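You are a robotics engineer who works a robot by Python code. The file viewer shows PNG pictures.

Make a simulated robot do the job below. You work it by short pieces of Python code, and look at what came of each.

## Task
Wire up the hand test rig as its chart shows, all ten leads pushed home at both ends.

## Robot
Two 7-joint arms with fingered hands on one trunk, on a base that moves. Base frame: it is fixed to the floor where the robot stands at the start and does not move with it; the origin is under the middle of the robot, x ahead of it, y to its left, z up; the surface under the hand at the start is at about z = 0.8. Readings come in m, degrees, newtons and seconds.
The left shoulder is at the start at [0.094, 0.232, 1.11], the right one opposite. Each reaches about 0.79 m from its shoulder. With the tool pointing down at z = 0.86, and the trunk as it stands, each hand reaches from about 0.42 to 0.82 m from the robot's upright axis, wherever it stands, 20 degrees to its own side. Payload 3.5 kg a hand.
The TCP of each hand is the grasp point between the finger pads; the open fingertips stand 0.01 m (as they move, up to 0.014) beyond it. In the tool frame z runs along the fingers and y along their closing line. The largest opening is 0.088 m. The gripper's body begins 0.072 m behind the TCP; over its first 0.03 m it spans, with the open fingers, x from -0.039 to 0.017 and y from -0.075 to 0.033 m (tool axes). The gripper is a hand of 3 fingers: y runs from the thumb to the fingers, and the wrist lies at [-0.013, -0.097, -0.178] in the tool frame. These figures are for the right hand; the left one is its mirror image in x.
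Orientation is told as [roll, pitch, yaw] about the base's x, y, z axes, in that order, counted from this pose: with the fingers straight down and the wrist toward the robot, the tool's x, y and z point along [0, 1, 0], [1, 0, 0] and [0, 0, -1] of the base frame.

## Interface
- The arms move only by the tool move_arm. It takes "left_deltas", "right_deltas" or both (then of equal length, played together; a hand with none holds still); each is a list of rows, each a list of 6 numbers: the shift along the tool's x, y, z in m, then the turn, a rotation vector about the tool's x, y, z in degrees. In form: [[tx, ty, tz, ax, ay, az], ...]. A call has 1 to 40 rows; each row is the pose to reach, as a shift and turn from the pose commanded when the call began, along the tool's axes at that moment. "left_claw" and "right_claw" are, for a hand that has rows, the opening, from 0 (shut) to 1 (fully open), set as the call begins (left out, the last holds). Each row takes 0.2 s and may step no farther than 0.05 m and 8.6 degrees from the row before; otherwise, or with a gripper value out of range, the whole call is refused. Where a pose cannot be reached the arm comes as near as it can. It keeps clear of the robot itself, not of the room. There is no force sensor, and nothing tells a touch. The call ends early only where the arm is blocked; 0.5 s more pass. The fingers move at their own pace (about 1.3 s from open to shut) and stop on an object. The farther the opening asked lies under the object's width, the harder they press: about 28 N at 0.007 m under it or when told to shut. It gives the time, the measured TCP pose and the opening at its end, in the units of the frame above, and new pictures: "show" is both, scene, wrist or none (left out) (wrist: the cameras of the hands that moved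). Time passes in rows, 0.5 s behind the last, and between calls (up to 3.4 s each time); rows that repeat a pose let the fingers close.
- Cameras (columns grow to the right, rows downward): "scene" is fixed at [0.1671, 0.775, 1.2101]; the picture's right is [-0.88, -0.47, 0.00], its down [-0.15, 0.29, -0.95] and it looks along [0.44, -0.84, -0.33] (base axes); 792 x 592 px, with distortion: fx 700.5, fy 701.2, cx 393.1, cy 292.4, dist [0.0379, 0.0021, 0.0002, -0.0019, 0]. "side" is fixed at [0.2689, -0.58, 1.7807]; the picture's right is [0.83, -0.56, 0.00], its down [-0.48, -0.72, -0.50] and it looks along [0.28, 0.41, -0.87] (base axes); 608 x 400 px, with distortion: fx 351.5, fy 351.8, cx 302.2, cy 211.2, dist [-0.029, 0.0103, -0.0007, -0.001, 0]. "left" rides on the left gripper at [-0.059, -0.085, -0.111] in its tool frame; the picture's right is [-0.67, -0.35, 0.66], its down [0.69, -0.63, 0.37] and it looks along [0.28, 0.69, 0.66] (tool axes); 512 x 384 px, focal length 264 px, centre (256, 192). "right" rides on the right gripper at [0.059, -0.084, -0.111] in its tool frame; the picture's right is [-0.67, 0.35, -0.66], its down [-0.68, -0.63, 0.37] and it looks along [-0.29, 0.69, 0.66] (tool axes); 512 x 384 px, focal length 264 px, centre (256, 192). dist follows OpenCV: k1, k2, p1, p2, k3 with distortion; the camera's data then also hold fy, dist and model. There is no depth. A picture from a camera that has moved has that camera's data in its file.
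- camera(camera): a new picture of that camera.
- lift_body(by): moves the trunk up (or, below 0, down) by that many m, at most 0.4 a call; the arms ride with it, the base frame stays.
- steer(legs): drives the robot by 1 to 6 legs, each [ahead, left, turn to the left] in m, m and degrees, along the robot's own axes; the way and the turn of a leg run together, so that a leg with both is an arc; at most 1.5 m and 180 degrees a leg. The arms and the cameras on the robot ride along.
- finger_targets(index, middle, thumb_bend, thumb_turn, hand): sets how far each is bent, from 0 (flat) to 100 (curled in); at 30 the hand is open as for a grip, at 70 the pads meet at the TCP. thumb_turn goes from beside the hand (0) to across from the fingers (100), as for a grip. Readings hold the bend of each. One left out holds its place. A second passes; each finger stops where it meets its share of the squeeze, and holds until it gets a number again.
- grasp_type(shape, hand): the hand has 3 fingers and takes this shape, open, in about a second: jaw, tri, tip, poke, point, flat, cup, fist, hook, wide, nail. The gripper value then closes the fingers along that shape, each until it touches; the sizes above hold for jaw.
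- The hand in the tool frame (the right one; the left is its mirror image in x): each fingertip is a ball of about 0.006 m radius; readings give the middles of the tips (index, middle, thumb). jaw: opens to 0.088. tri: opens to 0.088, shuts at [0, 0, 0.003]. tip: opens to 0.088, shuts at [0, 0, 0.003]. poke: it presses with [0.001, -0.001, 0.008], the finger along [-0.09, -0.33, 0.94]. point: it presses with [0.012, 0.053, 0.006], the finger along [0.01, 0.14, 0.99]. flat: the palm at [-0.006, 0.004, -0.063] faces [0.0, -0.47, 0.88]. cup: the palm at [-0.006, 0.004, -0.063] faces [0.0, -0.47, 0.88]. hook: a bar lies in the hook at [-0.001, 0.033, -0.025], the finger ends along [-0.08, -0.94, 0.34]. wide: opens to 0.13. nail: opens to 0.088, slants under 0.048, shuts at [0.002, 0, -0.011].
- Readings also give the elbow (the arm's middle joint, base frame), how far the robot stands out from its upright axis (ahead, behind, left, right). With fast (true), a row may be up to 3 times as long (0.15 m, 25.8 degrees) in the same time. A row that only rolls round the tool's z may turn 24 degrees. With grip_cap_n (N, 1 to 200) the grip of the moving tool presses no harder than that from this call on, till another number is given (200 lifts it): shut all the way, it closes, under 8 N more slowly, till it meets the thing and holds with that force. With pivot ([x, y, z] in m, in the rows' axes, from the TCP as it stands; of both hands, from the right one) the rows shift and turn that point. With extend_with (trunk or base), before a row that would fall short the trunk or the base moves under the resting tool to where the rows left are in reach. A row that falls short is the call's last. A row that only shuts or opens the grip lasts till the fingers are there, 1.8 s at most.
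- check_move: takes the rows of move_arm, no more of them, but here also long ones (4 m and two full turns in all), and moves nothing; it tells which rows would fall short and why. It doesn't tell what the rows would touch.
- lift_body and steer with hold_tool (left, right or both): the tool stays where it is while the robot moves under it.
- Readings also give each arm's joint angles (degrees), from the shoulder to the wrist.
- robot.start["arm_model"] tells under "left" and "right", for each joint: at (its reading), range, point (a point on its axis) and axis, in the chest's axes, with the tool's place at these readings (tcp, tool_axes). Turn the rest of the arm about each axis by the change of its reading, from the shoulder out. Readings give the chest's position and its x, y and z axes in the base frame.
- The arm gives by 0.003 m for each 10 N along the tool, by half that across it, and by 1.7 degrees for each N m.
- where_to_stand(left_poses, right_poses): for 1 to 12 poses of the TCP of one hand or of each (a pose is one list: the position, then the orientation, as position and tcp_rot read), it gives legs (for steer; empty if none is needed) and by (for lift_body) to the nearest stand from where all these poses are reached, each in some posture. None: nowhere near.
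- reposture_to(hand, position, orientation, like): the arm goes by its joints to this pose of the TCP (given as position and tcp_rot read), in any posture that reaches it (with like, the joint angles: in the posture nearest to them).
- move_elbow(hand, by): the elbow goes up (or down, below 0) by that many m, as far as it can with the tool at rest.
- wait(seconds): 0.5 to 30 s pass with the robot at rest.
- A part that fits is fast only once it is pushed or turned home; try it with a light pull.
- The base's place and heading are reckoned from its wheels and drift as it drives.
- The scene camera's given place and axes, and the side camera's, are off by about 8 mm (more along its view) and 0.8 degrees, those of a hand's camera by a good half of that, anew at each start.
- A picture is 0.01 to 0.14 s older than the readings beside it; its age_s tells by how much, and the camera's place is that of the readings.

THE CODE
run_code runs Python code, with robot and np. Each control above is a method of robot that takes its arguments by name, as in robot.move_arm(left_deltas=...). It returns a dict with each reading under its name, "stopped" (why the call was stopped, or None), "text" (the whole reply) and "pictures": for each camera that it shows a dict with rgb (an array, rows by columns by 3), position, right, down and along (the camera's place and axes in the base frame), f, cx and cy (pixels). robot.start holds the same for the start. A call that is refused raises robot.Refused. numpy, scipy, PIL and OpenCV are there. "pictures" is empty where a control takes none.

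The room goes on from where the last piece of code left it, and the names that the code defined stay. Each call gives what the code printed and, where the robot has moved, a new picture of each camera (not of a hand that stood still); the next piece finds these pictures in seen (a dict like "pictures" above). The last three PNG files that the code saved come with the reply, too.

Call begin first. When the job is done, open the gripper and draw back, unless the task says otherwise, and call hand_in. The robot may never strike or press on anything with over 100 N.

Request:
begin()

```text
The code runs in /workdir/runs/start0.
time_s: 0.0
left_position: [0.5351, 0.1234, 1.1534]
left_tcp_rot: [0.0, 0.1, 0.1]
left_gripper_width: 0.0877
left_shape: jaw
left_bend: [30.0, 30.0, 30.0, 97.0]
left_fingertips: [[-0.0044, 0.049, 0.0028], [0.0092, 0.0501, 0.0032], [-0.0006, -0.0495, 0.0013]]
left_joint angles: [113.8, 60.9, -59.0, 101.1, 120.5, -118.5, 104.6]
left_elbow: [0.3335, 0.3812, 1.2255]
right_position: [0.4162, -0.3552, 1.0829]
right_tcp_rot: [0.1, 0.1, -0.1]
right_gripper_width: 0.0876
right_shape: jaw
right_bend: [30.0, 30.0, 30.0, 97.0]
right_fingertips: [[0.0054, 0.0491, 0.0021], [-0.0093, 0.05, 0.0031], [-0.0006, -0.0505, 0.0]]
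right_joint angles: [69.5, 123.7, -37.5, 128.1, 123.3, -72.7, 58.3]
right_elbow: [0.0623, -0.5021, 1.2356]
trunk travel left (down, up): [-0.175, 0.28]
robot x, y, heading: [-0.0023, 0.0033, -0.3]
stands out: [0.599, 0.23, 0.448, 0.582]
chest position: [0.0356, -0.0009, 1.0939]
chest axes: [[0.9782, 0.0002, -0.2079], [0.0, 1.0, 0.0008], [0.2079, -0.0008, 0.9782]]
at 0 s; pictures: scene, right, left, side
```

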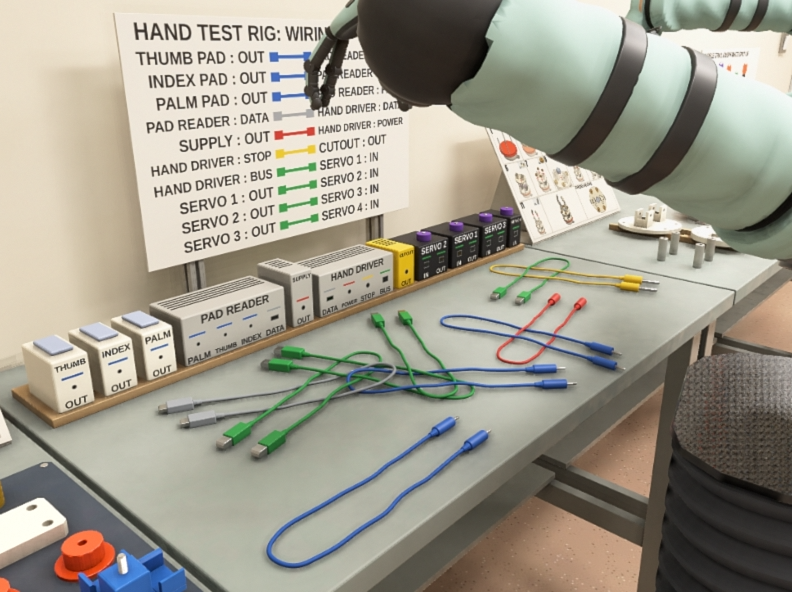

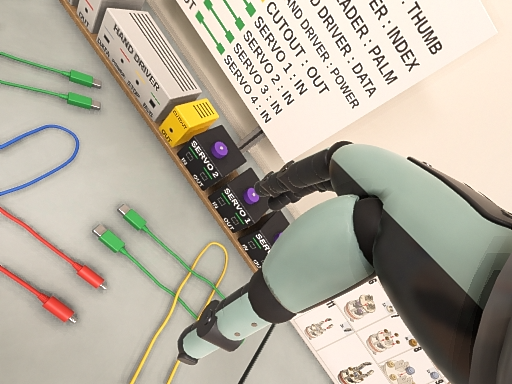

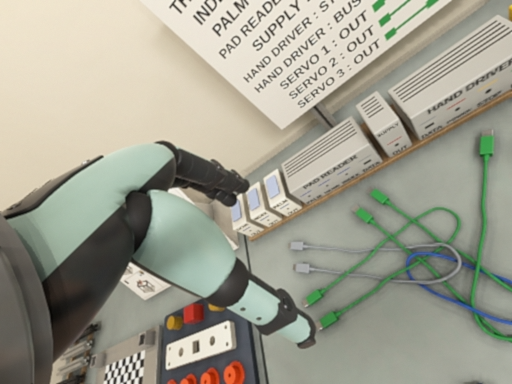

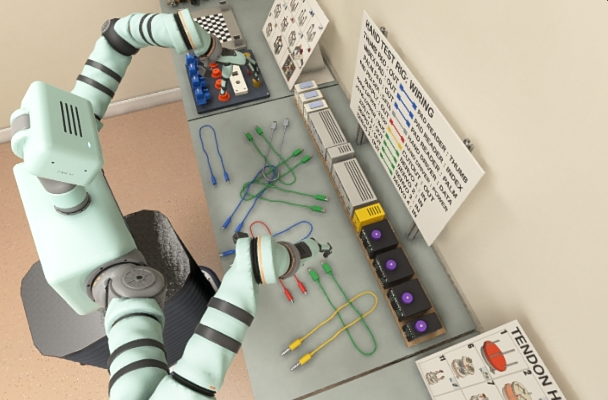

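```python
import numpy as np, cv2, time
from PIL import Image
s=robot.start
print(s.keys())
for k,v in s.items():
    if k not in('pictures','text'): print(k,v)
for k,p in s['pictures'].items():
    print(k,{a:(b if a!='rgb' else b.shape) for a,b in p.items()})
def save(name,rgb,scale=1,box=None):
    im=Image.fromarray(np.asarray(rgb).astype(np.uint8))
    if box: im=im.crop(box)
    if scale!=1: im=im.resize((int(im.width*scale),int(im.height*scale)),Image.LANCZOS)
    im.save(name)
save('a.png',s['pictures']['scene']['rgb'],2.5,(0,180,560,480))
save('b.png',s['pictures']['side']['rgb'],3,(160,60,500,400))
print([m for m in dir(robot) if not m.startswith('_')])
```

```text
dict_keys(['stopped', 'text', 'time_s', 'left_position', 'left_tcp_rot', 'left_gripper_width', 'left_shape', 'left_bend', 'left_fingertips', 'left_joint angles', 'left_elbow', 'right_position', 'right_tcp_rot', 'right_gripper_width', 'right_shape', 'right_bend', 'right_fingertips', 'right_joint angles', 'right_elbow', 'trunk travel left (down, up)', 'robot x, y, heading', 'stands out', 'chest position', 'chest axes', 'pictures', 'arm_model'])
stopped None
time_s 0.0
left_position [0.5351, 0.1234, 1.1534]
left_tcp_rot [0.0, 0.1, 0.1]
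left_gripper_width 0.0877
left_shape jaw
left_bend [30.0, 30.0, 30.0, 97.0]
left_fingertips [[-0.0044, 0.049, 0.0028], [0.0092, 0.0501, 0.0032], [-0.0006, -0.0495, 0.0013]]
left_joint angles [113.8, 60.9, -59.0, 101.1, 120.5, -118.5, 104.6]
left_elbow [0.3335, 0.3812, 1.2255]
right_position [0.4162, -0.3552, 1.0829]
right_tcp_rot [0.1, 0.1, -0.1]
right_gripper_width 0.0876
right_shape jaw
right_bend [30.0, 30.0, 30.0, 97.0]
right_fingertips [[0.0054, 0.0491, 0.0021], [-0.0093, 0.05, 0.0031], [-0.0006, -0.0505, 0.0]]
right_joint angles [69.5, 123.7, -37.5, 128.1, 123.3, -72.7, 58.3]
right_elbow [0.0623, -0.5021, 1.2356]
trunk travel left (down, up) [-0.175, 0.28]
robot x, y, heading [-0.0023, 0.0033, -0.3]
stands out [0.599, 0.23, 0.448, 0.582]
chest position [0.0356, -0.0009, 1.0939]
chest axes [[0.9782, 0.0002, -0.2079], [0.0, 1.0, 0.0008], [0.2079, -0.0008, 0.9782]]
arm_model {'left': {'at': [113.78, 60.88, -58.98, 101.11, 120.55, -118.5, 104.62], 'range': [[-66.0, 170.0], [-23.0, 147.0], [-147.0, 147.0], [2.0, 144.0], [-164.0, 164.0], [-164.0, 164.0], [-172.0, 172.0]], 'point': [[0.0365, 0.1739, 0.0005], [0.0546, 0.233, 0.0273], [0.1143, 0.2849, 0.071], [0.2631, 0.3827, 0.1874], [0.3018, 0.3124, 0.24], [0.3405, 0.138, 0.3167], [0.3821, 0.138, 0.2807]], 'axis': [[0.0007, -0.9556, -0.2948], [-0.4059, -0.2697, 0.8732], [-0.6603, -0.574, -0.4842], [0.6735, -0.1673, -0.7201], [-0.1988, 0.8972, -0.3944], [-0.9268, 0.2175, -0.3061], [-0.7558, 0.0003, 0.6548]], 'slides': [False, False, False, False, False, False, False], 'tcp': [0.4725, 0.1252, 0.1631], 'tool_axes': [[-0.0007, 1.0, -0.0013], [0.9778, 0.0009, 0.2096], [0.2096, -0.0011, -0.9778]]}, 'right': {'at': [69.51, 123.69, -37.46, 128.12, 123.34, -72.65, 58.3], 'range': [[-66.0, 170.0], [-23.0, 147.0], [-147.0, 147.0], [2.0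, 144.0], [-164.0, 164.0], [-164.0, 164.0], [-172.0, 172.0]], 'point': [[0.0364, -0.1722, 0.0008], [0.055, -0.2357, 0.0133], [0.0309, -0.3158, 0.0475], [-0.0017, -0.5027, 0.1436], [0.0811, -0.4733, 0.1819], [0.239, -0.3678, 0.2236], [0.2805, -0.3677, 0.1875]], 'axis': [[-0.0011, -0.9551, 0.2963], [-0.3473, -0.2775, -0.8958], [-0.2674, -0.8863, 0.3782], [-0.5023, 0.4631, 0.7302], [0.812, 0.543, 0.2141], [0.8603, -0.4556, 0.2289], [0.7558, 0.0005, -0.6548]], 'slides': [False, False, False, False, False, False, False], 'tcp': [0.371, -0.3549, 0.07], 'tool_axes': [[0.0004, 1.0, 0.0011], [0.9778, -0.0006, 0.2096], [0.2096, 0.001, -0.9778]]}}
scene {'position': array([0.1671, 0.775 , 1.2101]), 'right': array([-0.8846, -0.4664,  0.    ]), 'down': array([-0.1517,  0.2878, -0.9456]), 'along': array([ 0.441 , -0.8365, -0.3253]), 'f': 700.5, 'cx': 393.1, 'cy': 292.4, 'fy': 701.2, 'dist': array([ 0.0379,  0.0021,  0.0002, -0.0019,  0.    ]), 'model': 'radial', 'age_s': 0.029, 'rgb': (592, 792, 3)}
right {'position': array([ 0.3321, -0.2974,  1.1939]), 'right': array([ 0.3492, -0.6715,  0.6536]), 'down': array([-0.6302, -0.6845, -0.3666]), 'along': array([ 0.6935, -0.2839, -0.6622]), 'f': 264.3, 'cx': 256.0, 'cy': 192.0, 'age_s': 0.056, 'rgb': (384, 512, 3)}
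left {'position': array([0.4503, 0.0649, 1.264 ]), 'right': array([-0.3492, -0.6688, -0.6563]), 'down': array([-0.6312,  0.6855, -0.3629]), 'along': array([ 0.6926,  0.2876, -0.6615]), 'f': 264.3, 'cx': 256.0, 'cy': 192.0, 'age_s': 0.036, 'rgb': (384, 512, 3)}
side {'position': array([ 0.2689, -0.58  ,  1.7807]), 'right': array([ 0.8314, -0.5557,  0.    ]), 'down': array([-0.4828, -0.7223, -0.4952]), 'along': array([ 0.2752,  0.4117, -0.8688]), 'f': 351.5, 'cx': 302.2, 'cy': 211.2, 'fy': 351.8, 'dist': array([-0.029 ,  0.0103, -0.0007, -0.001 ,  0.    ]), 'model': 'radial', 'age_s': 0.04, 'rgb': (400, 608, 3)}
['Refused', 'start']
at 0 s; pictures: a.png, b.png
```

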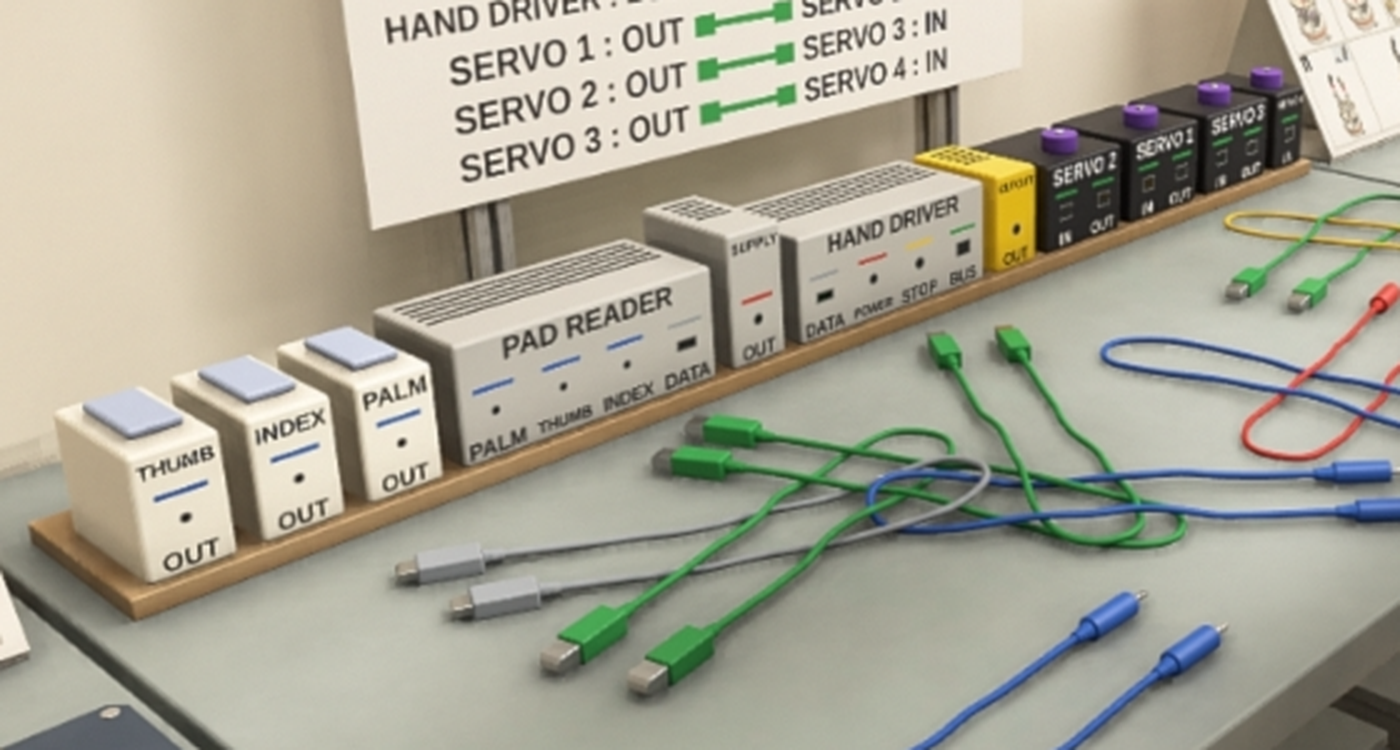

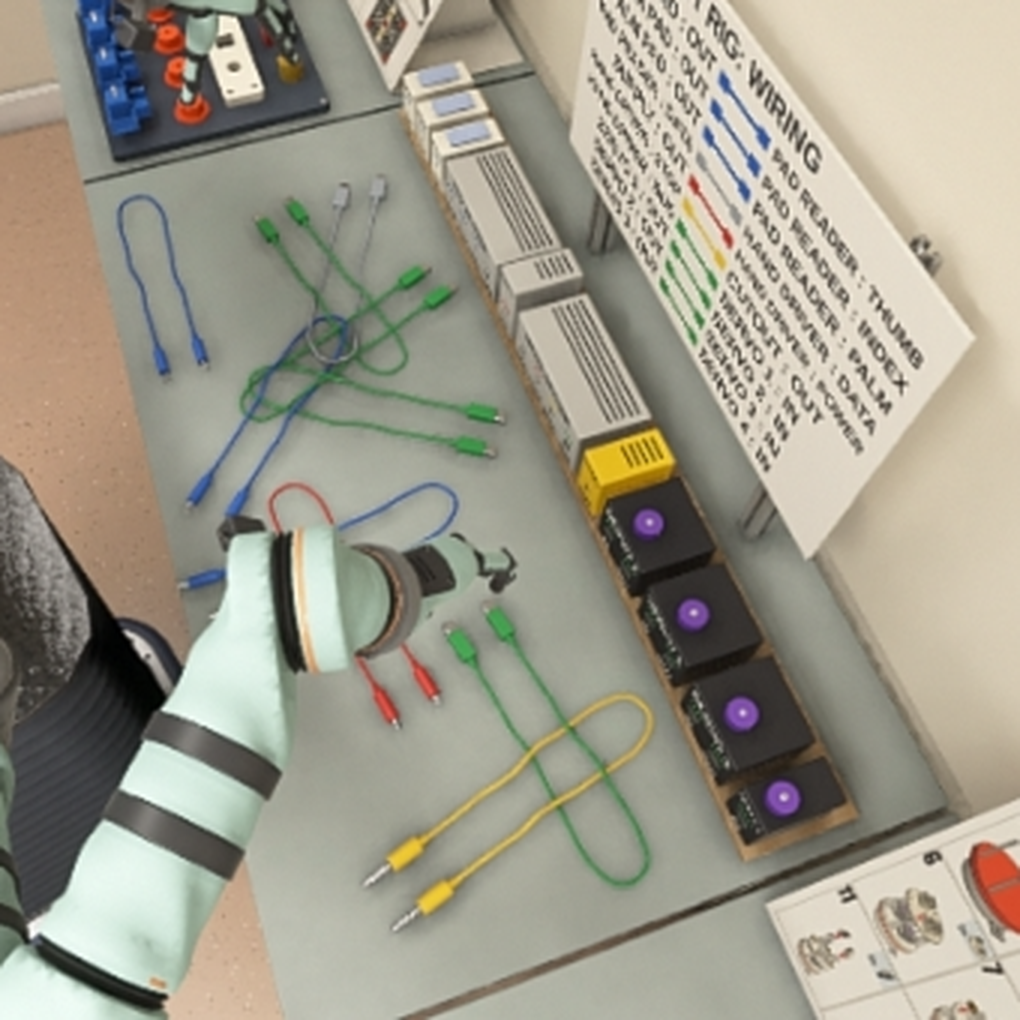

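```python
lib = r'''
import numpy as np, cv2, time, pickle, os
from PIL import Image, ImageDraw
from scipy.spatial.transform import Rotation as Rot
from scipy.optimize import least_squares
np.set_printoptions(precision=4, suppress=True, linewidth=160)
R0=np.array([[0,1,0],[1,0,0],[0,0,-1.]]).T
def rpy2R(r): return Rot.from_euler('xyz',r,degrees=True).as_matrix()@R0
def R2rpy(R): return Rot.from_matrix(R@R0.T).as_euler('xyz',degrees=True)
def rv(v): return Rot.from_rotvec(np.radians(np.asarray(v,float))).as_matrix()
def torv(R): return np.degrees(Rot.from_matrix(R).as_rotvec())
def unit(v): v=np.asarray(v,float); return v/np.linalg.norm(v)
def camR(c):
    R=np.array([c['right'],c['down'],c['along']],float).T
    u,s,vt=np.linalg.svd(R); return u@vt
def camK(c): return np.array([[c['f'],0,c['cx']],[0,c.get('fy',c['f']),c['cy']],[0,0,1.]])
def proj(c,P):
    P=np.atleast_2d(np.asarray(P,float)); q=(P-c['position'])@camR(c)
    x=q[:,0]/q[:,2]; y=q[:,1]/q[:,2]
    if c.get('dist') is not None:
        k1,k2,p1,p2,k3=c['dist']; r2=x*x+y*y; g=1+k1*r2+k2*r2*r2+k3*r2**3
        x,y=x*g+2*p1*x*y+p2*(r2+2*x*x), y*g+p1*(r2+2*y*y)+2*p2*x*y
    return np.stack([c['f']*x+c['cx'],c.get('fy',c['f'])*y+c['cy']],1)
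def ray(c,uv):
    if c.get('dist') is not None:
        x,y=cv2.undistortPoints(np.array([[uv]],float),camK(c),np.asarray(c['dist'],float))[0,0]
    else: x=(uv[0]-c['cx'])/c['f']; y=(uv[1]-c['cy'])/c.get('fy',c['f'])
    return unit(camR(c)@np.array([x,y,1.]))
def onplane(c,uv,val,axis=2):
    d=ray(c,uv); return c['position']+d*(val-c['position'][axis])/d[axis]
def tri(obs):
    A=np.zeros((3,3)); b=np.zeros(3)
    for c,uv in obs:
        d=ray(c,uv); M=np.eye(3)-np.outer(d,d); A+=M; b+=M@c['position']
    P=np.linalg.solve(A,b)
    return P,[round(float(np.linalg.norm(proj(c,P)[0]-uv)),1) for c,uv in obs]
def save(name,rgb,scale=1,box=None):
    im=Image.fromarray(np.asarray(rgb).astype(np.uint8))
    if box: im=im.crop(box)
    if scale!=1: im=im.resize((int(im.width*scale),int(im.height*scale)),Image.LANCZOS)
    im.save(name)
'''
open('lib1.py','w').write(lib); exec(lib)
P0=s['pictures']; sc=P0['scene']; sd=P0['side']
def a2(x,y): return (x/2.5, y/2.5+180)
def b2(x,y): return (x/3+160, y/3+60)
for n,a,b in [('servo2 knob',(1058,133),(648,522)),('servo4 knob',(1265,72),(783,797)),('thumb pad',(133,410),(438,75)),('board corner',(1310,165),(745,855)),('green a',(590,630),(296,212)),('green b',(680,660),(266,230)),('blue',(1110,615),(199,350))]:
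    print(n,tri([(sc,a2(*a)),(sd,b2(*b))]))
for n,a,b in [('chart br',(408,206),b2(808,555)),('chart bl',(149,271),b2(572,135)),('chart tl',(115,13),(365,11))]:
    print(n,tri([(sc,a),(sd,b)]))
```

```text
servo2 knob (array([ 0.6853, -0.3349,  0.8984]), [3.3, 2.1])
servo4 knob (array([ 0.6174, -0.5908,  0.901 ]), [3.4, 2.8])
thumb pad (array([0.8671, 0.2875, 0.8839]), [3.0, 0.9])
board corner (array([ 0.5833, -0.6104,  0.823 ]), [1.8, 1.5])
green a (array([0.6351, 0.2516, 0.8116]), [3.1, 0.9])
green b (array([0.5902, 0.2485, 0.8083]), [1.8, 0.5])
blue (array([0.4394, 0.1326, 0.8119]), [1.5, 0.5])
chart br (array([ 0.7734, -0.4467,  0.9186]), [2.4, 1.8])
chart bl (array([0.9187, 0.09  , 0.9121]), [1.1, 0.5])
chart tl (array([0.9179, 0.091 , 1.2467]), [5.2, 2.4])
at 0 s; pictures: none, as the robot has not moved
```

```python
lib2 = r'''
H=('left','right')
class St: pass
def upd(r):
    for k,v in r.items():
        if k not in('pictures','text'): S.r[k]=v
    return r
def meas(h): return np.array(S.r[h+'_position'],float), rpy2R(S.r[h+'_tcp_rot'])
def sync(h=None):
    for x in ([h] if h else H): S.cmd[x]=meas(x)
def interp(p0,R0_,p1,R1,step=0.035,astep=7.0,nmin=1):
    w=Rot.from_matrix(R0_.T@R1).as_rotvec()
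    n=max(nmin,int(np.ceil(np.linalg.norm(p1-p0)/step-1e-9)),int(np.ceil(np.degrees(np.linalg.norm(w))/astep-1e-9)))
    return [(p0+(p1-p0)*(i+1)/n, R0_@Rot.from_rotvec(w*(i+1)/n).as_matrix()) for i in range(n)]
def path(h,wps,step=0.035,astep=7.0,nmin=1):
    p,R=S.cmd[h]; out=[]
    for q,Q in wps:
        q=p if q is None else np.asarray(q,float); Q=R if Q is None else Q
        out+=interp(p,R,q,Q,step,astep,nmin); p,R=q,Q
    return out
def rows(h,ps):
    p,R=S.cmd[h]
    return [[float(x) for x in np.r_[R.T@(q-p),torv(R.T@Q)]] for q,Q in ps]
def play(pl,claw=None,show='none',quiet=False,**kw):
    n=max(len(v) for v in pl.values()); pl={h:v+[v[-1]]*(n-len(v)) for h,v in pl.items()}
    for i in range(0,n,40):
        a=dict(kw)
        for h,v in pl.items():
            a[h+'_deltas']=rows(h,v[i:i+40])
            if claw and h in claw and claw[h] is not None and i==0: a[h+'_claw']=float(claw[h])
        if show!='none' and i+40>=n: a['show']=show
        r=upd(robot.move_arm(**a))
        for h,v in pl.items(): S.cmd[h]=v[i:i+40][-1]
        bad=False
        for h in pl:
            p,R=meas(h); e=p-S.cmd[h][0]; ea=torv(R@S.cmd[h][1].T)
            if r['stopped'] or np.linalg.norm(e)>0.003 or np.linalg.norm(ea)>1.5:
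                print('!!',h,'err mm',(e*1000).round(1),'deg',ea.round(1))
        if r['stopped']:
            print('STOPPED:',r['stopped']); print(r['text'][:700])
            for h in pl: sync(h)
            return r
    return r
def go(h,*wps,claw=None,step=0.035,astep=7.0,hold=0,show='none',nmin=1,**kw):
    ps=path(h,wps,step,astep,nmin); ps+= [ps[-1]]*hold
    return play({h:ps},{h:claw},show,**kw)
def chk(h,*wps):
    r=robot.check_move(**{h+'_deltas':rows(h,path(h,wps,0.1,20))}); return r['text']
def st(h=None):
    for x in ([h] if h else H):
        print(x,S.r[x+'_position'],S.r[x+'_tcp_rot'],'w',S.r[x+'_gripper_width'],'q',S.r[x+'_joint angles'],'elb',S.r[x+'_elbow'])
def fk(h,q):
    m=robot.start['arm_model'][h]; p=np.array(m['tcp']); R=np.array(m['tool_axes']).T
    pts=[np.array(x,float) for x in m['point']]
    for i in range(6,-1,-1):
        Q=rv(unit(m['axis'][i])*(q[i]-m['at'][i])); o=np.array(m['point'][i])
        p=o+Q@(p-o); R=Q@R
        for j in range(i+1,7): pts[j]=o+Q@(pts[j]-o)
    return p,R,pts
'''
open('lib2.py','w').write(lib2); exec(lib2)
S=St(); S.r={}; S.cmd={}; upd(robot.start); sync()
psi=-15; U=np.array([np.cos(np.radians(psi)),np.sin(np.radians(psi)),0]); W=np.array([-U[1],U[0],0]); Z=np.array([0,0,1.])
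def uw(P): return np.array([P@U,P@W,P[2]])
def xyz(u,w,z): return u*U+w*W+z*Z
for n,px in [('tbl edge',(415,588)),('tbl edge',(733,305)),('board l',(53,420)),('tbl left',(5,412))]:
    print(n,uw(onplane(sc,px,0.803)))
for n,px in [('thumb',(185,517)),('index',(298,478)),('palm',(402,442)),('rpalm',(495,410)),('rthumb',(563,387)),('rindex',(627,364)),('rdata',(686,343)),('sup',(758,318)),('ddata',(824,296)),('dpow',(873,279)),('dstop',(919,263)),('bus',(963,247)),('cut',(1016,230)),('s2i',(1066,211)),('s2o',(1104,199)),('s1i',(1148,184)),('s1o',(1181,172)),('s3i',(1221,158)),('s3o',(1252,148)),('s4',(1289,134))]:
    d=ray(sc,a2(*px)); t=(0.73-sc['position']@U)/(d@U); print(n,uw(sc['position']+t*d))
for h,yaw in (('right',75),('left',-105)):
    for w in (-0.4,-0.2,0,0.2,0.4,0.5):
        r=robot.where_to_stand(**{h+'_poses':[list(xyz(0.705,w,0.85))+[0,0,yaw]]})
        print(h,w,r['text'][:200].replace('\n',' '))
```

```text
tbl edge [0.2582 0.4446 0.803 ]
tbl edge [ 0.2996 -0.4185  0.803 ]
board l [0.7453 0.5245 0.803 ]
tbl left [0.8062 0.5538 0.803 ]
thumb [0.73   0.5017 0.8422]
index [0.73   0.4476 0.8429]
palm [0.73   0.3929 0.8437]
rpalm [0.73   0.3394 0.8443]
rthumb [0.73   0.2973 0.8445]
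rindex [0.73   0.2549 0.8456]
rdata [0.73   0.2135 0.8465]
sup [0.73   0.1594 0.8472]
ddata [0.73   0.1062 0.8474]
dpow [0.73   0.0641 0.848 ]
dstop [0.73   0.0225 0.8486]
bus [ 0.73   -0.0193  0.8496]
cut [ 0.73   -0.0727  0.8494]
s2i [ 0.73   -0.1261  0.8513]
s2o [ 0.73   -0.1691  0.851 ]
s1i [ 0.73   -0.2213  0.8514]
s1o [ 0.73   -0.2625  0.8524]
s3i [ 0.73   -0.3148  0.8532]
s3o [ 0.73   -0.3573  0.8531]
s4 [ 0.73   -0.4103  0.8548]
right -0.4 legs: [[0.075, -0.15, 0.0]] by: -0.1
right -0.2 legs: [[0.075, 0.0, 0.0]] by: -0.1
right 0 legs: [[0.075, 0.0, 0.0]] by: -0.1
right 0.2 legs: [[0.075, 0.0, 0.0], [0.0, 0.0, 15.0]] by: -0.1
right 0.4 legs: [[0.15, 0.075, 0.0], [0.0, 0.0, 30.0]] by: 0.0
right 0.5 legs: [[0.225, 0.225, 0.0], [0.0, 0.0, 15.0]] by: 0.0
left -0.4 legs: [[0.075, -0.15, 0.0], [0.0, 0.0, -60.0]] by: 0.0
left -0.2 legs: [[0.075, -0.15, 0.0], [0.0, 0.0, -30.0]] by: -0.1
left 0 legs: [[0.15, 0.0, 0.0], [0.0, 0.0, -15.0]] by: -0.1
left 0.2 legs: [[0.15, 0.0, 0.0], [0.0, 0.0, -15.0]] by: -0.1
left 0.4 legs: [[0.225, 0.075, 0.0], [0.0, 0.0, -15.0]] by: 0.0
left 0.5 legs: [[0.225, 0.15, 0.0], [0.0, 0.0, -15.0]] by: 0.0
at 0 s; pictures: scene, side
```

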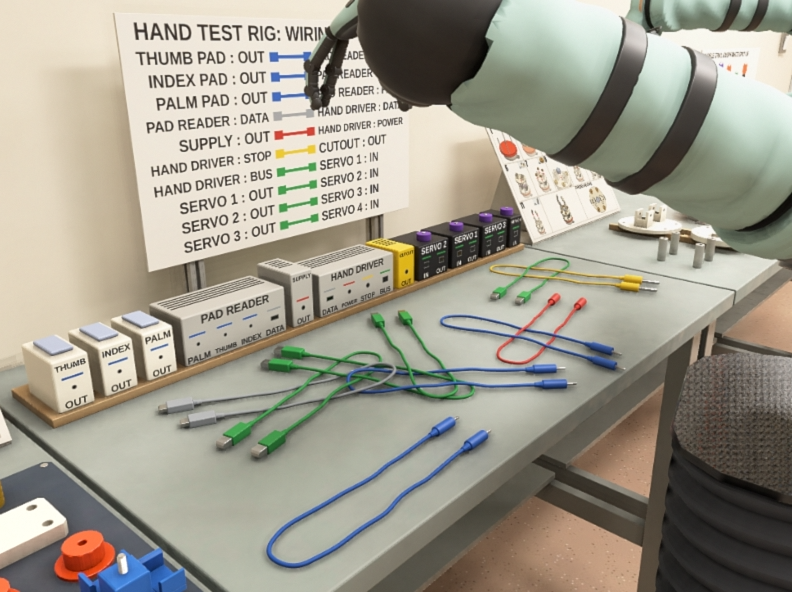

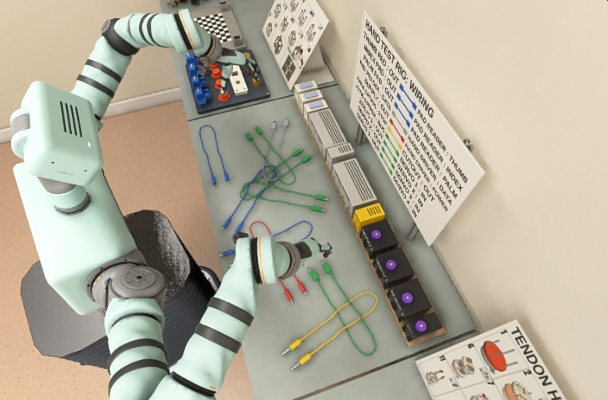

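```python
for px in [b2(85,183),b2(150,460),b2(285,1018)]:
    P=onplane(sd,px,0.803); print('side edge',P,uw(P))
for px in [(415,588),(560,458),(733,305)]:
    P=onplane(sc,px,0.803); print('scene edge',P,uw(P))
save('a.png',sd['rgb'],3,(0,130,300,400))
save('b.png',sc['rgb'],3,(480,260,792,592))
```

```text
side edge [0.4393 0.446  0.803 ] [0.3089 0.5445 0.803 ]
side edge [0.3293 0.0404 0.803 ] [0.3077 0.1243 0.803 ]
side edge [ 0.1849 -0.4965  0.803 ] [ 0.3071 -0.4317  0.803 ]
scene edge [0.3645 0.3626 0.803 ] [0.2582 0.4446 0.803 ]
scene edge [0.3121 0.1214 0.803 ] [0.27  0.198 0.803]
scene edge [ 0.181  -0.4818  0.803 ] [ 0.2996 -0.4185  0.803 ]
at 0 s; pictures: a.png, b.png
```

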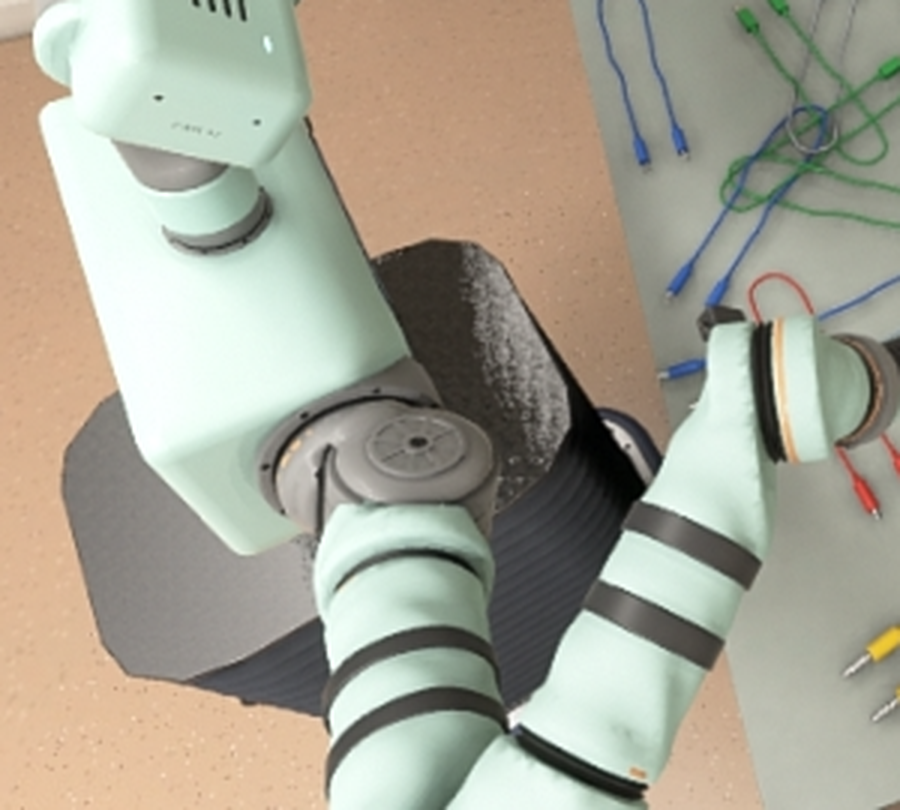

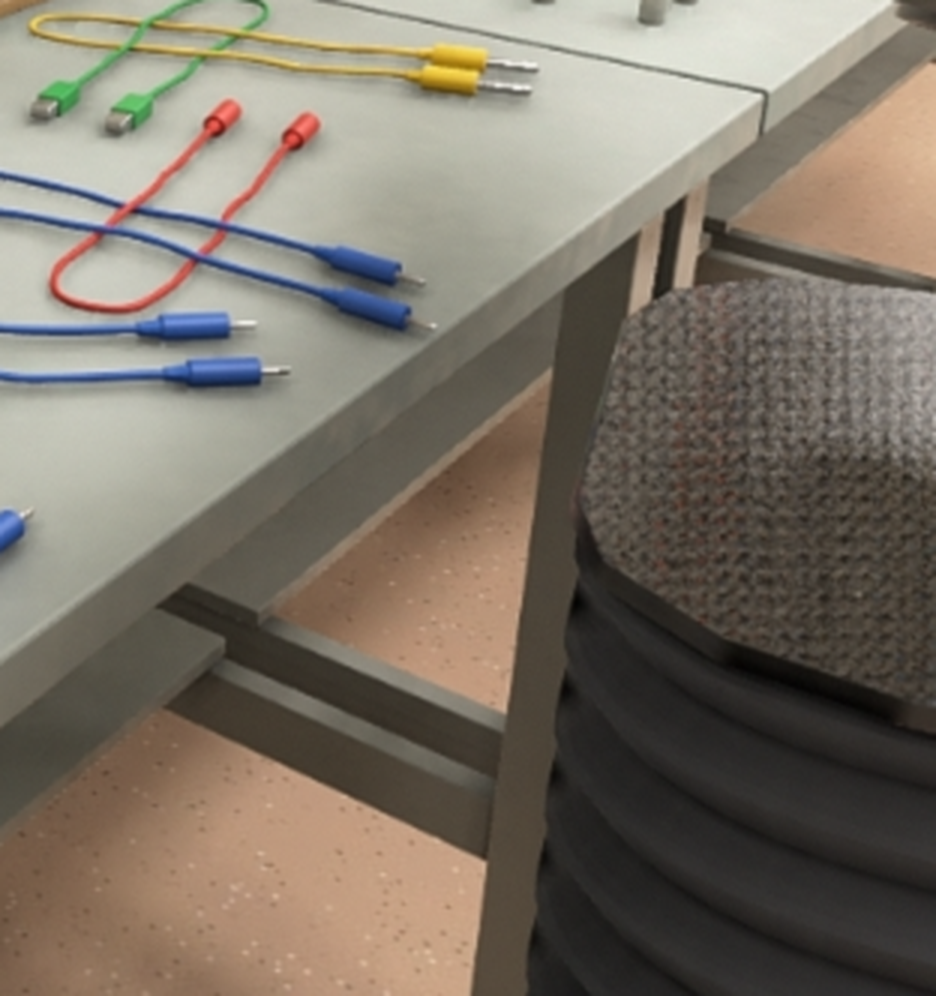

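```python
def c3(x,y): return (x/3,130+y/3)
for z in (0.7,0.8,0.85):
    print(z,[onplane(sd,c3(*p),z)[:2].round(3).tolist() for p in [(430,240),(495,255),(570,410),(530,490),(130,675),(100,640),(63,480),(75,430)]])
print(tri([(sd,c3(570,410)),(sc,(740,353))]),tri([(sd,c3(495,255)),(sc,(673,425))]))
for z in (0.1,0.2): print('wheel',[onplane(sd,c3(*p),z).round(3).tolist() for p in [(600,408),(660,460),(505,725)]])
for h,yaw in (('right',75),('left',-105)):
  for w in (-0.3,-0.1,0.1,0.3):
    print(h,w,chk(h,(xyz(0.68,w,0.86),rpy2R([0,0,yaw])))[:420].replace('\n',' '))
```

```text
0.7 [[0.144, 0.25], [0.2, 0.188], [0.192, -0.038], [0.119, -0.096], [-0.28, -0.05], [-0.297, -0.001], [-0.291, 0.188], [-0.268, 0.239]]
0.8 [[0.155, 0.174], [0.207, 0.117], [0.199, -0.088], [0.133, -0.14], [-0.23, -0.099], [-0.245, -0.054], [-0.239, 0.117], [-0.218, 0.163]]
0.85 [[0.161, 0.135], [0.21, 0.082], [0.203, -0.113], [0.14, -0.163], [-0.204, -0.124], [-0.219, -0.081], [-0.213, 0.082], [-0.193, 0.125]]
(array([ 0.1822, -0.1178,  0.8602]), [8.1, 19.6]) (array([0.2102, 0.0817, 0.8498]), [0.2, 0.5])
wheel [[0.193, 0.238, 0.1], [0.236, 0.101, 0.1], [-0.139, -0.132, 0.1]]
wheel [[0.198, 0.19, 0.2], [0.238, 0.061, 0.2], [-0.115, -0.159, 0.2]]
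right -0.3 every row is in reach right fingertips at the last pose, as now bent (base frame): [[0.586, -0.418, 0.86], [0.6, -0.42, 0.859], [0.565, -0.515, 0.861]]
right -0.1 every row is in reach right fingertips at the last pose, as now bent (base frame): [[0.637, -0.224, 0.86], [0.651, -0.227, 0.859], [0.617, -0.321, 0.861]]
right 0.1 every row is in reach right fingertips at the last pose, as now bent (base frame): [[0.689, -0.031, 0.86], [0.703, -0.034, 0.859], [0.668, -0.128, 0.861]]
right 0.3 right hand would fall short: row 6, 7 (row 6: the arm is stretched; short by 0.003 m and 0.0 degrees; no clear posture reaches the last pose from here; it does with the base 0.1 m ahead and 0.0 to the left and the trunk moved by -0.15; with extend_with the robot looks for a place from which the rows are in reach) right fingertips at the last pose, as now bent (base frame): [[0.74, 0.162, 0.86], [0.754, 0.159, 0.859],
left -0.3 left hand would fall short: row 5, 6, 7 (row 5: the arm would meet the robot's body; short by 0.057 m and 10.0 degrees; no clear posture reaches the last pose from here; it does with the base 0.212 m ahead and -0.212 to the left; with extend_with the robot looks for a place from which the rows are in reach) left fingertips at the last pose, as now bent (base frame): [[0.56, -0.511, 0.86], [0.573, -0.516, 0.859], [0.5
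left -0.1 left hand would fall short: row 5, 6 (row 5: the arm is stretched; short by 0.043 m and 9.0 degrees; no clear posture reaches the last pose from here; it does with the base 0.141 m ahead and -0.141 to the left; with extend_with the robot looks for a place from which the rows are in reach) left fingertips at the last pose, as now bent (base frame): [[0.612, -0.318, 0.86], [0.625, -0.322, 0.859], [0.642, -0.224, 0.861]
left 0.1 left hand would fall short: row 5, 6 (row 5: the arm is stretched; short by 0.008 m and 2.0 degrees; no clear posture reaches the last pose from here; it does with the base 0.1 m ahead and 0.0 to the left and the trunk moved by -0.15; with extend_with the robot looks for a place from which the rows are in reach) left fingertips at the last pose, as now bent (base frame): [[0.664, -0.125, 0.86], [0.677, -0.129, 0.859]
left 0.3 left hand would fall short: row 5, 6 (row 5: the arm is stretched; short by 0.023 m and 7.0 degrees; no clear posture reaches the last pose from here; it does with the base 0.1 m ahead and 0.0 to the left and the trunk moved by -0.15; with extend_with the robot looks for a place from which the rows are in reach) left fingertips at the last pose, as now bent (base frame): [[0.716, 0.068, 0.86], [0.729, 0.064, 0.859],
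at 0 s; pictures: scene, side
```

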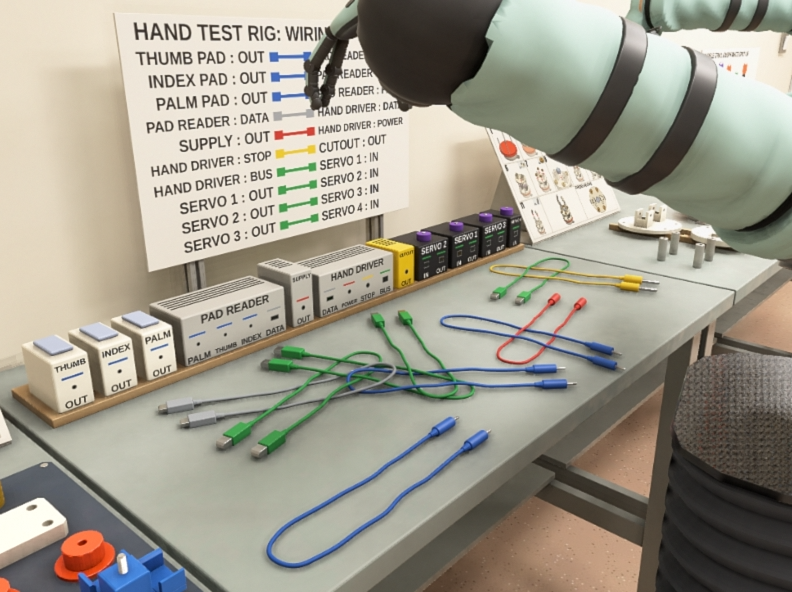

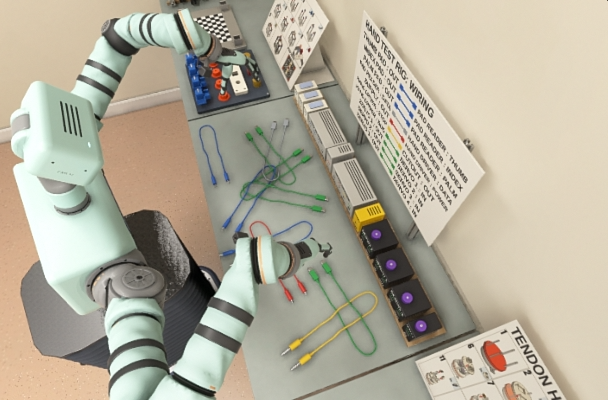

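```python
r=upd(robot.steer(legs=[[0,0,-14.7],[0.035,0,0]])); print(r['text']); sync()
r=upd(robot.lift_body(by=-0.06)); print(r['text']); sync()
```

```text
time_s: 2.3
left_position: [0.5852, -0.0239, 1.1519]
left_tcp_rot: [0.1, 0.2, -14.4]
left_gripper_width: 0.0877
left_shape: jaw
left_bend: [30.0, 30.0, 30.0, 97.0]
left_fingertips: [[-0.0044, 0.049, 0.0028], [0.0092, 0.0501, 0.0032], [-0.0006, -0.0495, 0.0013]]
left_joint angles: [113.9, 60.9, -59.0, 101.2, 120.7, -118.6, 104.7]
left_elbow: [0.45, 0.2798, 1.2225]
right_position: [0.3506, -0.4597, 1.0823]
right_tcp_rot: [0.2, 0.2, -14.6]
right_gripper_width: 0.0877
right_shape: jaw
right_bend: [30.0, 30.0, 30.0, 97.0]
right_fingertips: [[0.0054, 0.0491, 0.0021], [-0.0093, 0.05, 0.0031], [-0.0006, -0.0505, 0.0]]
right_joint angles: [69.5, 123.8, -37.5, 128.1, 123.5, -72.6, 58.2]
right_elbow: [-0.0322, -0.5107, 1.2355]
trunk travel left (down, up): [-0.175, 0.28]
robot x, y, heading: [0.0321, -0.0101, -14.5]
stands out: [0.601, 0.259, 0.448, 0.582]
chest position: [0.0713, -0.0196, 1.095]
chest axes: [[0.9466, -0.2447, -0.2099], [0.2505, 0.9681, 0.0009], [0.203, -0.0535, 0.9777]]
time_s: 3.6
left_position: [0.5817, -0.0222, 1.0939]
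left_tcp_rot: [0.0, 0.0, -14.5]
left_gripper_width: 0.0877
left_shape: jaw
left_bend: [30.0, 30.0, 30.0, 97.0]
left_fingertips: [[-0.0044, 0.049, 0.0028], [0.0092, 0.0501, 0.0032], [-0.0006, -0.0495, 0.0013]]
left_joint angles: [132.2, 67.8, -73.3, 106.0, 124.8, -110.0, 103.7]
left_elbow: [0.4502, 0.2889, 1.1934]
right_position: [0.3474, -0.4571, 1.0244]
right_tcp_rot: [0.0, 0.1, -14.6]
right_gripper_width: 0.0877
right_shape: jaw
right_bend: [30.0, 30.0, 30.0, 97.0]
right_fingertips: [[0.0054, 0.0491, 0.0021], [-0.0093, 0.05, 0.0031], [-0.0006, -0.0505, 0.0]]
right_joint angles: [63.3, 142.3, -32.3, 130.4, 134.2, -57.3, 43.8]
right_elbow: [-0.0411, -0.4574, 1.2198]
trunk travel left (down, up): [-0.115, 0.34]
robot x, y, heading: [0.0319, -0.01, -14.5]
stands out: [0.597, 0.259, 0.452, 0.529]
chest position: [0.0945, -0.0253, 1.0268]
chest axes: [[0.9236, -0.2387, -0.2998], [0.2504, 0.9681, 0.0006], [0.2901, -0.0756, 0.954]]
at 4 s; pictures: scene, right, left, side
```

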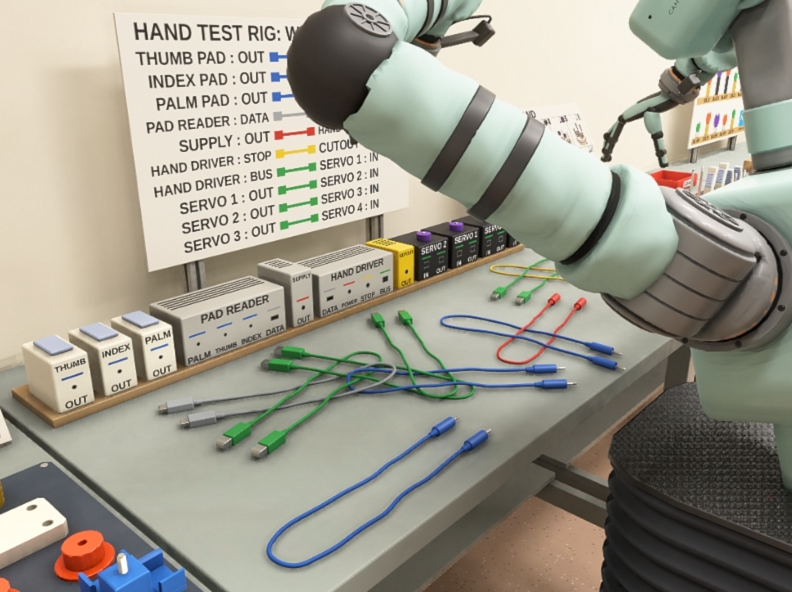

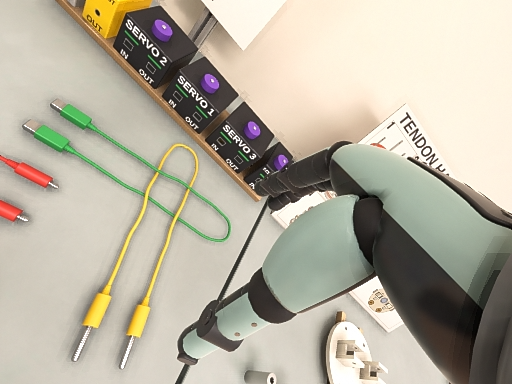

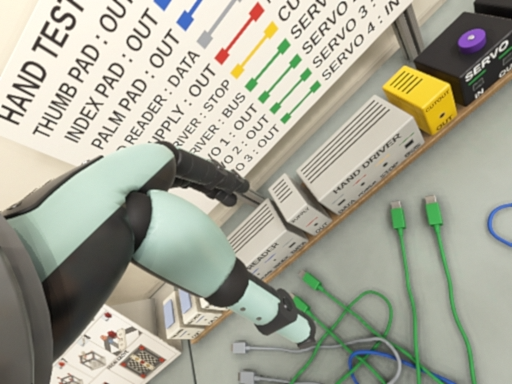

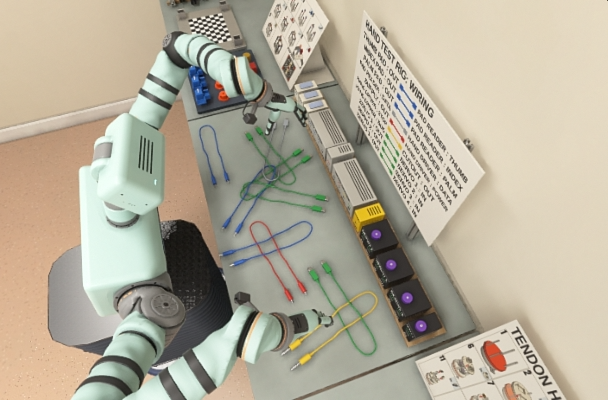

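```python
lib3 = r'''
def snap(h,tag=''):
    r=robot.camera(camera=h); upd(r); c=dict(r['pictures'][h]); c['cam']=h; c['tag']=tag
    c['stand']=S.stand; c['t']=S.r['time_s']
    if h in H:
        c['mp'],c['mR']=meas(h); c['cp'],c['cR']=S.cmd[h]; c['tips']=np.array(S.r[h+'_fingertips']); c['q']=S.r[h+'_joint angles']
    c['id']=len(S.pics); S.pics.append(c); return c
def Ry(h,dyaw=0,pitch=0,roll=0):
    base=rpy2R([0,0,psi+(90 if h=='right' else -90)])
    return rv(Z*dyaw)@rv(W*pitch)@rv(U*roll)@base
def sheet(name,ims,cols=2,scale=1):
    ims=[np.asarray(i) for i in ims]; h=max(i.shape[0] for i in ims); w=max(i.shape[1] for i in ims)
    rows_=(len(ims)+cols-1)//cols; o=np.zeros((h*rows_,w*cols,3),np.uint8)
    for k,i in enumerate(ims): o[k//cols*h:k//cols*h+i.shape[0],k%cols*w:k%cols*w+i.shape[1]]=i
    save(name,o,scale)
'''
open('lib3.py','w').write(lib3); exec(lib3)
S.pics=[]; S.stand=0
NOM={}
for h in H:
    c=P0[h]; p=np.array(s[h+'_position']); R=rpy2R(s[h+'_tcp_rot'])
    NOM[h]=(R.T@(c['position']-p),R.T@camR(c)); print(h,NOM[h])
tr=(xyz(0.62,-0.2,0.96),Ry('right')); tl=(xyz(0.62,0.25,0.97),Ry('left'))
print(chk('right',tr)); print(chk('left',tl))
```

```text
left (array([-0.0584, -0.0851, -0.1105]), array([[-0.6682,  0.6866,  0.2864],
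       [-0.3492, -0.6294,  0.6943],
       [ 0.6569,  0.3639,  0.6603]]))
right (array([ 0.0578, -0.0844, -0.1108]), array([[-0.6697, -0.6862, -0.2838],
       [ 0.3492, -0.6283,  0.6951],
       [-0.6554,  0.3665,  0.6605]]))
every row is in reach
right fingertips at the last pose, as now bent (base frame): [[0.554, -0.305, 0.959], [0.568, -0.308, 0.958], [0.534, -0.402, 0.959]]
every row is in reach
left fingertips at the last pose, as now bent (base frame): [[0.646, 0.035, 0.969], [0.66, 0.031, 0.968], [0.677, 0.13, 0.97]]
at 4 s; pictures: scene, side
```

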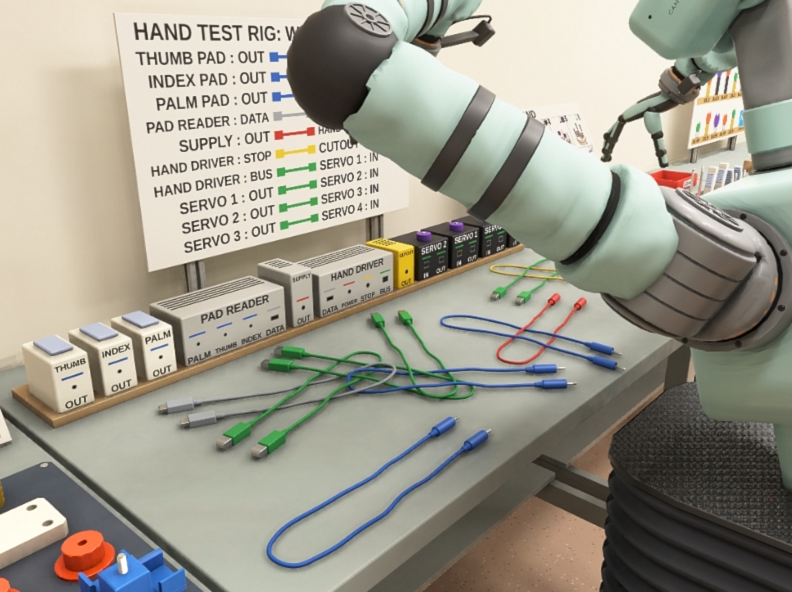

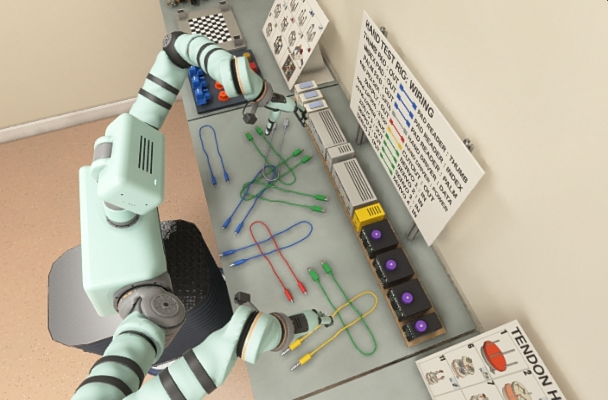

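```python
if 'every row' in chk('right',tr) and 'every row' in chk('left',tl):
    r=play({'right':path('right',[tr]),'left':path('left',[tl])},{'right':0.3,'left':0.3})
    st(); print(S.r['right_fingertips'],S.r['chest position'])
    r=robot.camera(camera='right'); print(r.keys()); print(r['text'])
```

```text
left [0.665, 0.0819, 0.9706] [0.0, -0.2, -105.1] w 0.0271 q [92.1, 69.0, -47.5, 75.1, 156.7, -110.9, -21.3] elb [0.4769, 0.3335, 1.0543]
right [0.5473, -0.3532, 0.9611] [0.0, -0.4, 75.1] w 0.0254 q [85.1, 61.4, -34.5, 80.6, 147.6, -113.2, -10.6] elb [0.2749, -0.5076, 1.0188]
[[0.0046, 0.0196, 0.0021], [-0.0092, 0.019, 0.0028], [0.0005, -0.0198, 0.0029]] [0.0976, -0.0238, 1.0263]
dict_keys(['stopped', 'text', 'taken', 'pictures'])
taken
at 7 s; pictures: scene, right, left, side
```

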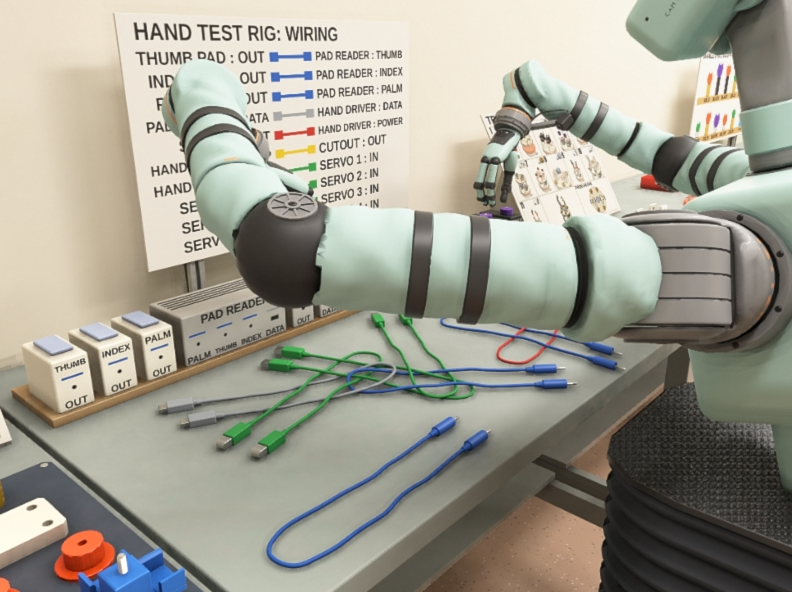

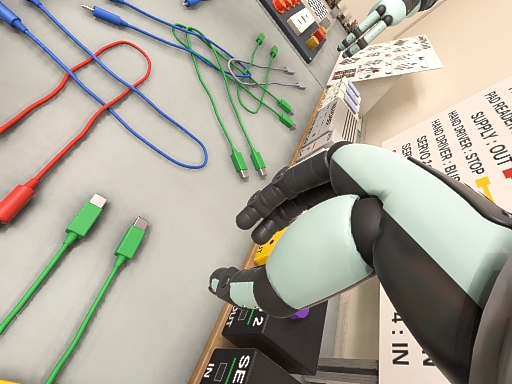

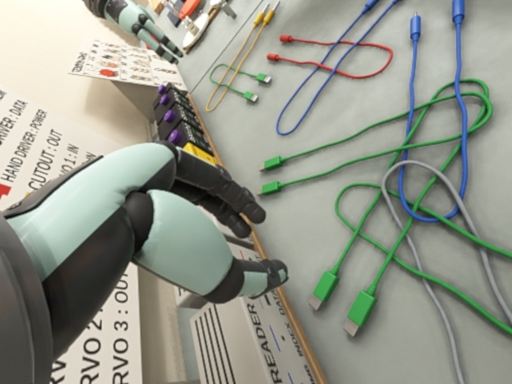

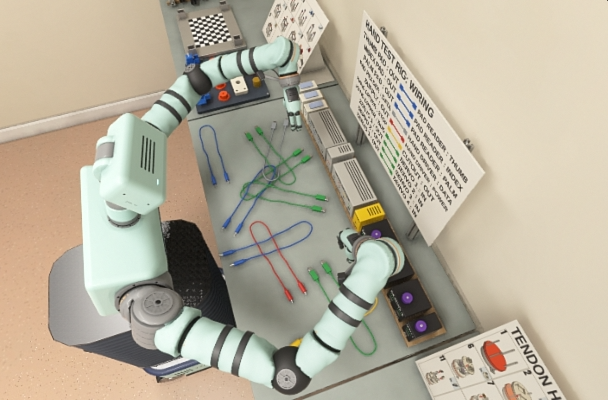

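```python
lib4 = r'''
def lookpose(h,cam,tgt,px=None,Rp=None,spin=0):
    t,Rc=CAL[h]
    if px is None: px=(190,150) if h=='right' else (322,150)
    if Rp is None: Rp=rpy2R([0,0,psi+(25 if h=='right' else -25)])
    d0=Rp@Rc@unit([(px[0]-256)/264.3,(px[1]-192)/264.3,1]); d=unit(np.asarray(tgt)-cam)
    ax=np.cross(d0,d); R=rv(d*spin)@Rot.from_rotvec(unit(ax)*np.arctan2(np.linalg.norm(ax),d0@d)).as_matrix()@Rp
    return np.asarray(cam)-R@t,R
def spheres(h,p,R,op=0.02):
    y=op/2+0.006
    L=[(0.005,y,0.003,0.008),(-0.009,y,0.003,0.008),(0,-y,0.003,0.008),(-0.002,0.02+y*0.7,-0.025,0.018),(-0.002,0.025+y*0.3,-0.05,0.022),(0,-0.012-y*0.7,-0.025,0.014),(0,-0.025-y*0.3,-0.05,0.02),
       (-0.008,0.005,-0.085,0.033),(-0.01,-0.045,-0.095,0.035),(-0.012,-0.05,-0.13,0.045),(-0.013,-0.097,-0.178,0.058),(0.059,-0.088,-0.115,0.028)]
    A=np.array(L); 
    if h=='left': A[:,0]*=-1
    return p+A[:,:3]@R.T, A[:,3]
def clear(h,p,R,op=0.02,floor=0.80):
    C,r=spheres(h,p,R,op); u=C@U; z=C[:,2]
    dt=z-floor-r
    db=np.hypot(np.maximum(S.uface-u,0),np.maximum(z-0.905,0))-r
    dc=S.uface+0.12-u-r
    return round(float(dt.min()),3),round(float(db.min()),3),round(float(dc.min()),3)
def handgap(pa,Ra,pb,Rb):
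    A,a=spheres('left',pa,Ra); B,b=spheres('right',pb,Rb)
    return float((np.linalg.norm(A[:,None]-B[None],axis=2)-a[:,None]-b[None]).min())
def pathclear(h,ps,op=0.02):
    return np.min([clear(h,p,R,op) for p,R in ps],0)
'''
open('lib4.py','w').write(lib4); exec(lib4)
CAL={h:(np.array([0.059 if h=='right' else -0.059,-0.0845,-0.111]),NOM[h][1].copy()) for h in H}
S.uface=0.73
r=play({'right':path('right',[(None,None)]),'left':path('left',[(None,None)])},{'right':0.0,'left':0.0})
views={}
for h,ws in (('right',[-0.38,-0.27,-0.15,-0.04]),('left',[0.46,0.34,0.22,0.10])):
    views[h]=[]
    for i,w in enumerate(ws):
        sg=1 if h=='left' else -1
        pose=lookpose(h,xyz(0.53,w+sg*0.0,0.97),xyz(0.73,w,0.85),spin=[-15,10,-10,15][i]*sg)
        views[h].append(pose); print(h,uw(pose[0]),R2rpy(pose[1]).round(0),clear(h,*pose),chk(h,pose)[:150].split('\n')[0])
```

```text
right [ 0.6432 -0.4382  0.8879] [ -1. -16. -14.] (0.073, 0.048, 0.166) every row is in reach
right [ 0.6565 -0.3279  0.91  ] [-23. -12.   5.] (0.096, 0.045, 0.154) every row is in reach
right [ 0.6458 -0.2091  0.8923] [ -5. -16. -10.] (0.077, 0.046, 0.163) every row is in reach
right [ 0.659  -0.0965  0.9143] [-27. -11.   8.] (0.101, 0.045, 0.152) every row is in reach
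left [0.6434 0.5179 0.888 ] [  1. -16. -16.] (0.073, 0.048, 0.166) every row is in reach
left [0.6566 0.3975 0.9099] [ 22. -12. -35.] (0.096, 0.045, 0.154) every row is in reach
left [0.646  0.2787 0.8923] [  5. -16. -20.] (0.077, 0.046, 0.163) every row is in reach
left [0.6591 0.1561 0.9142] [ 27. -11. -38.] (0.101, 0.045, 0.152) every row is in reach
at 10 s; pictures: scene, right, left, side
```

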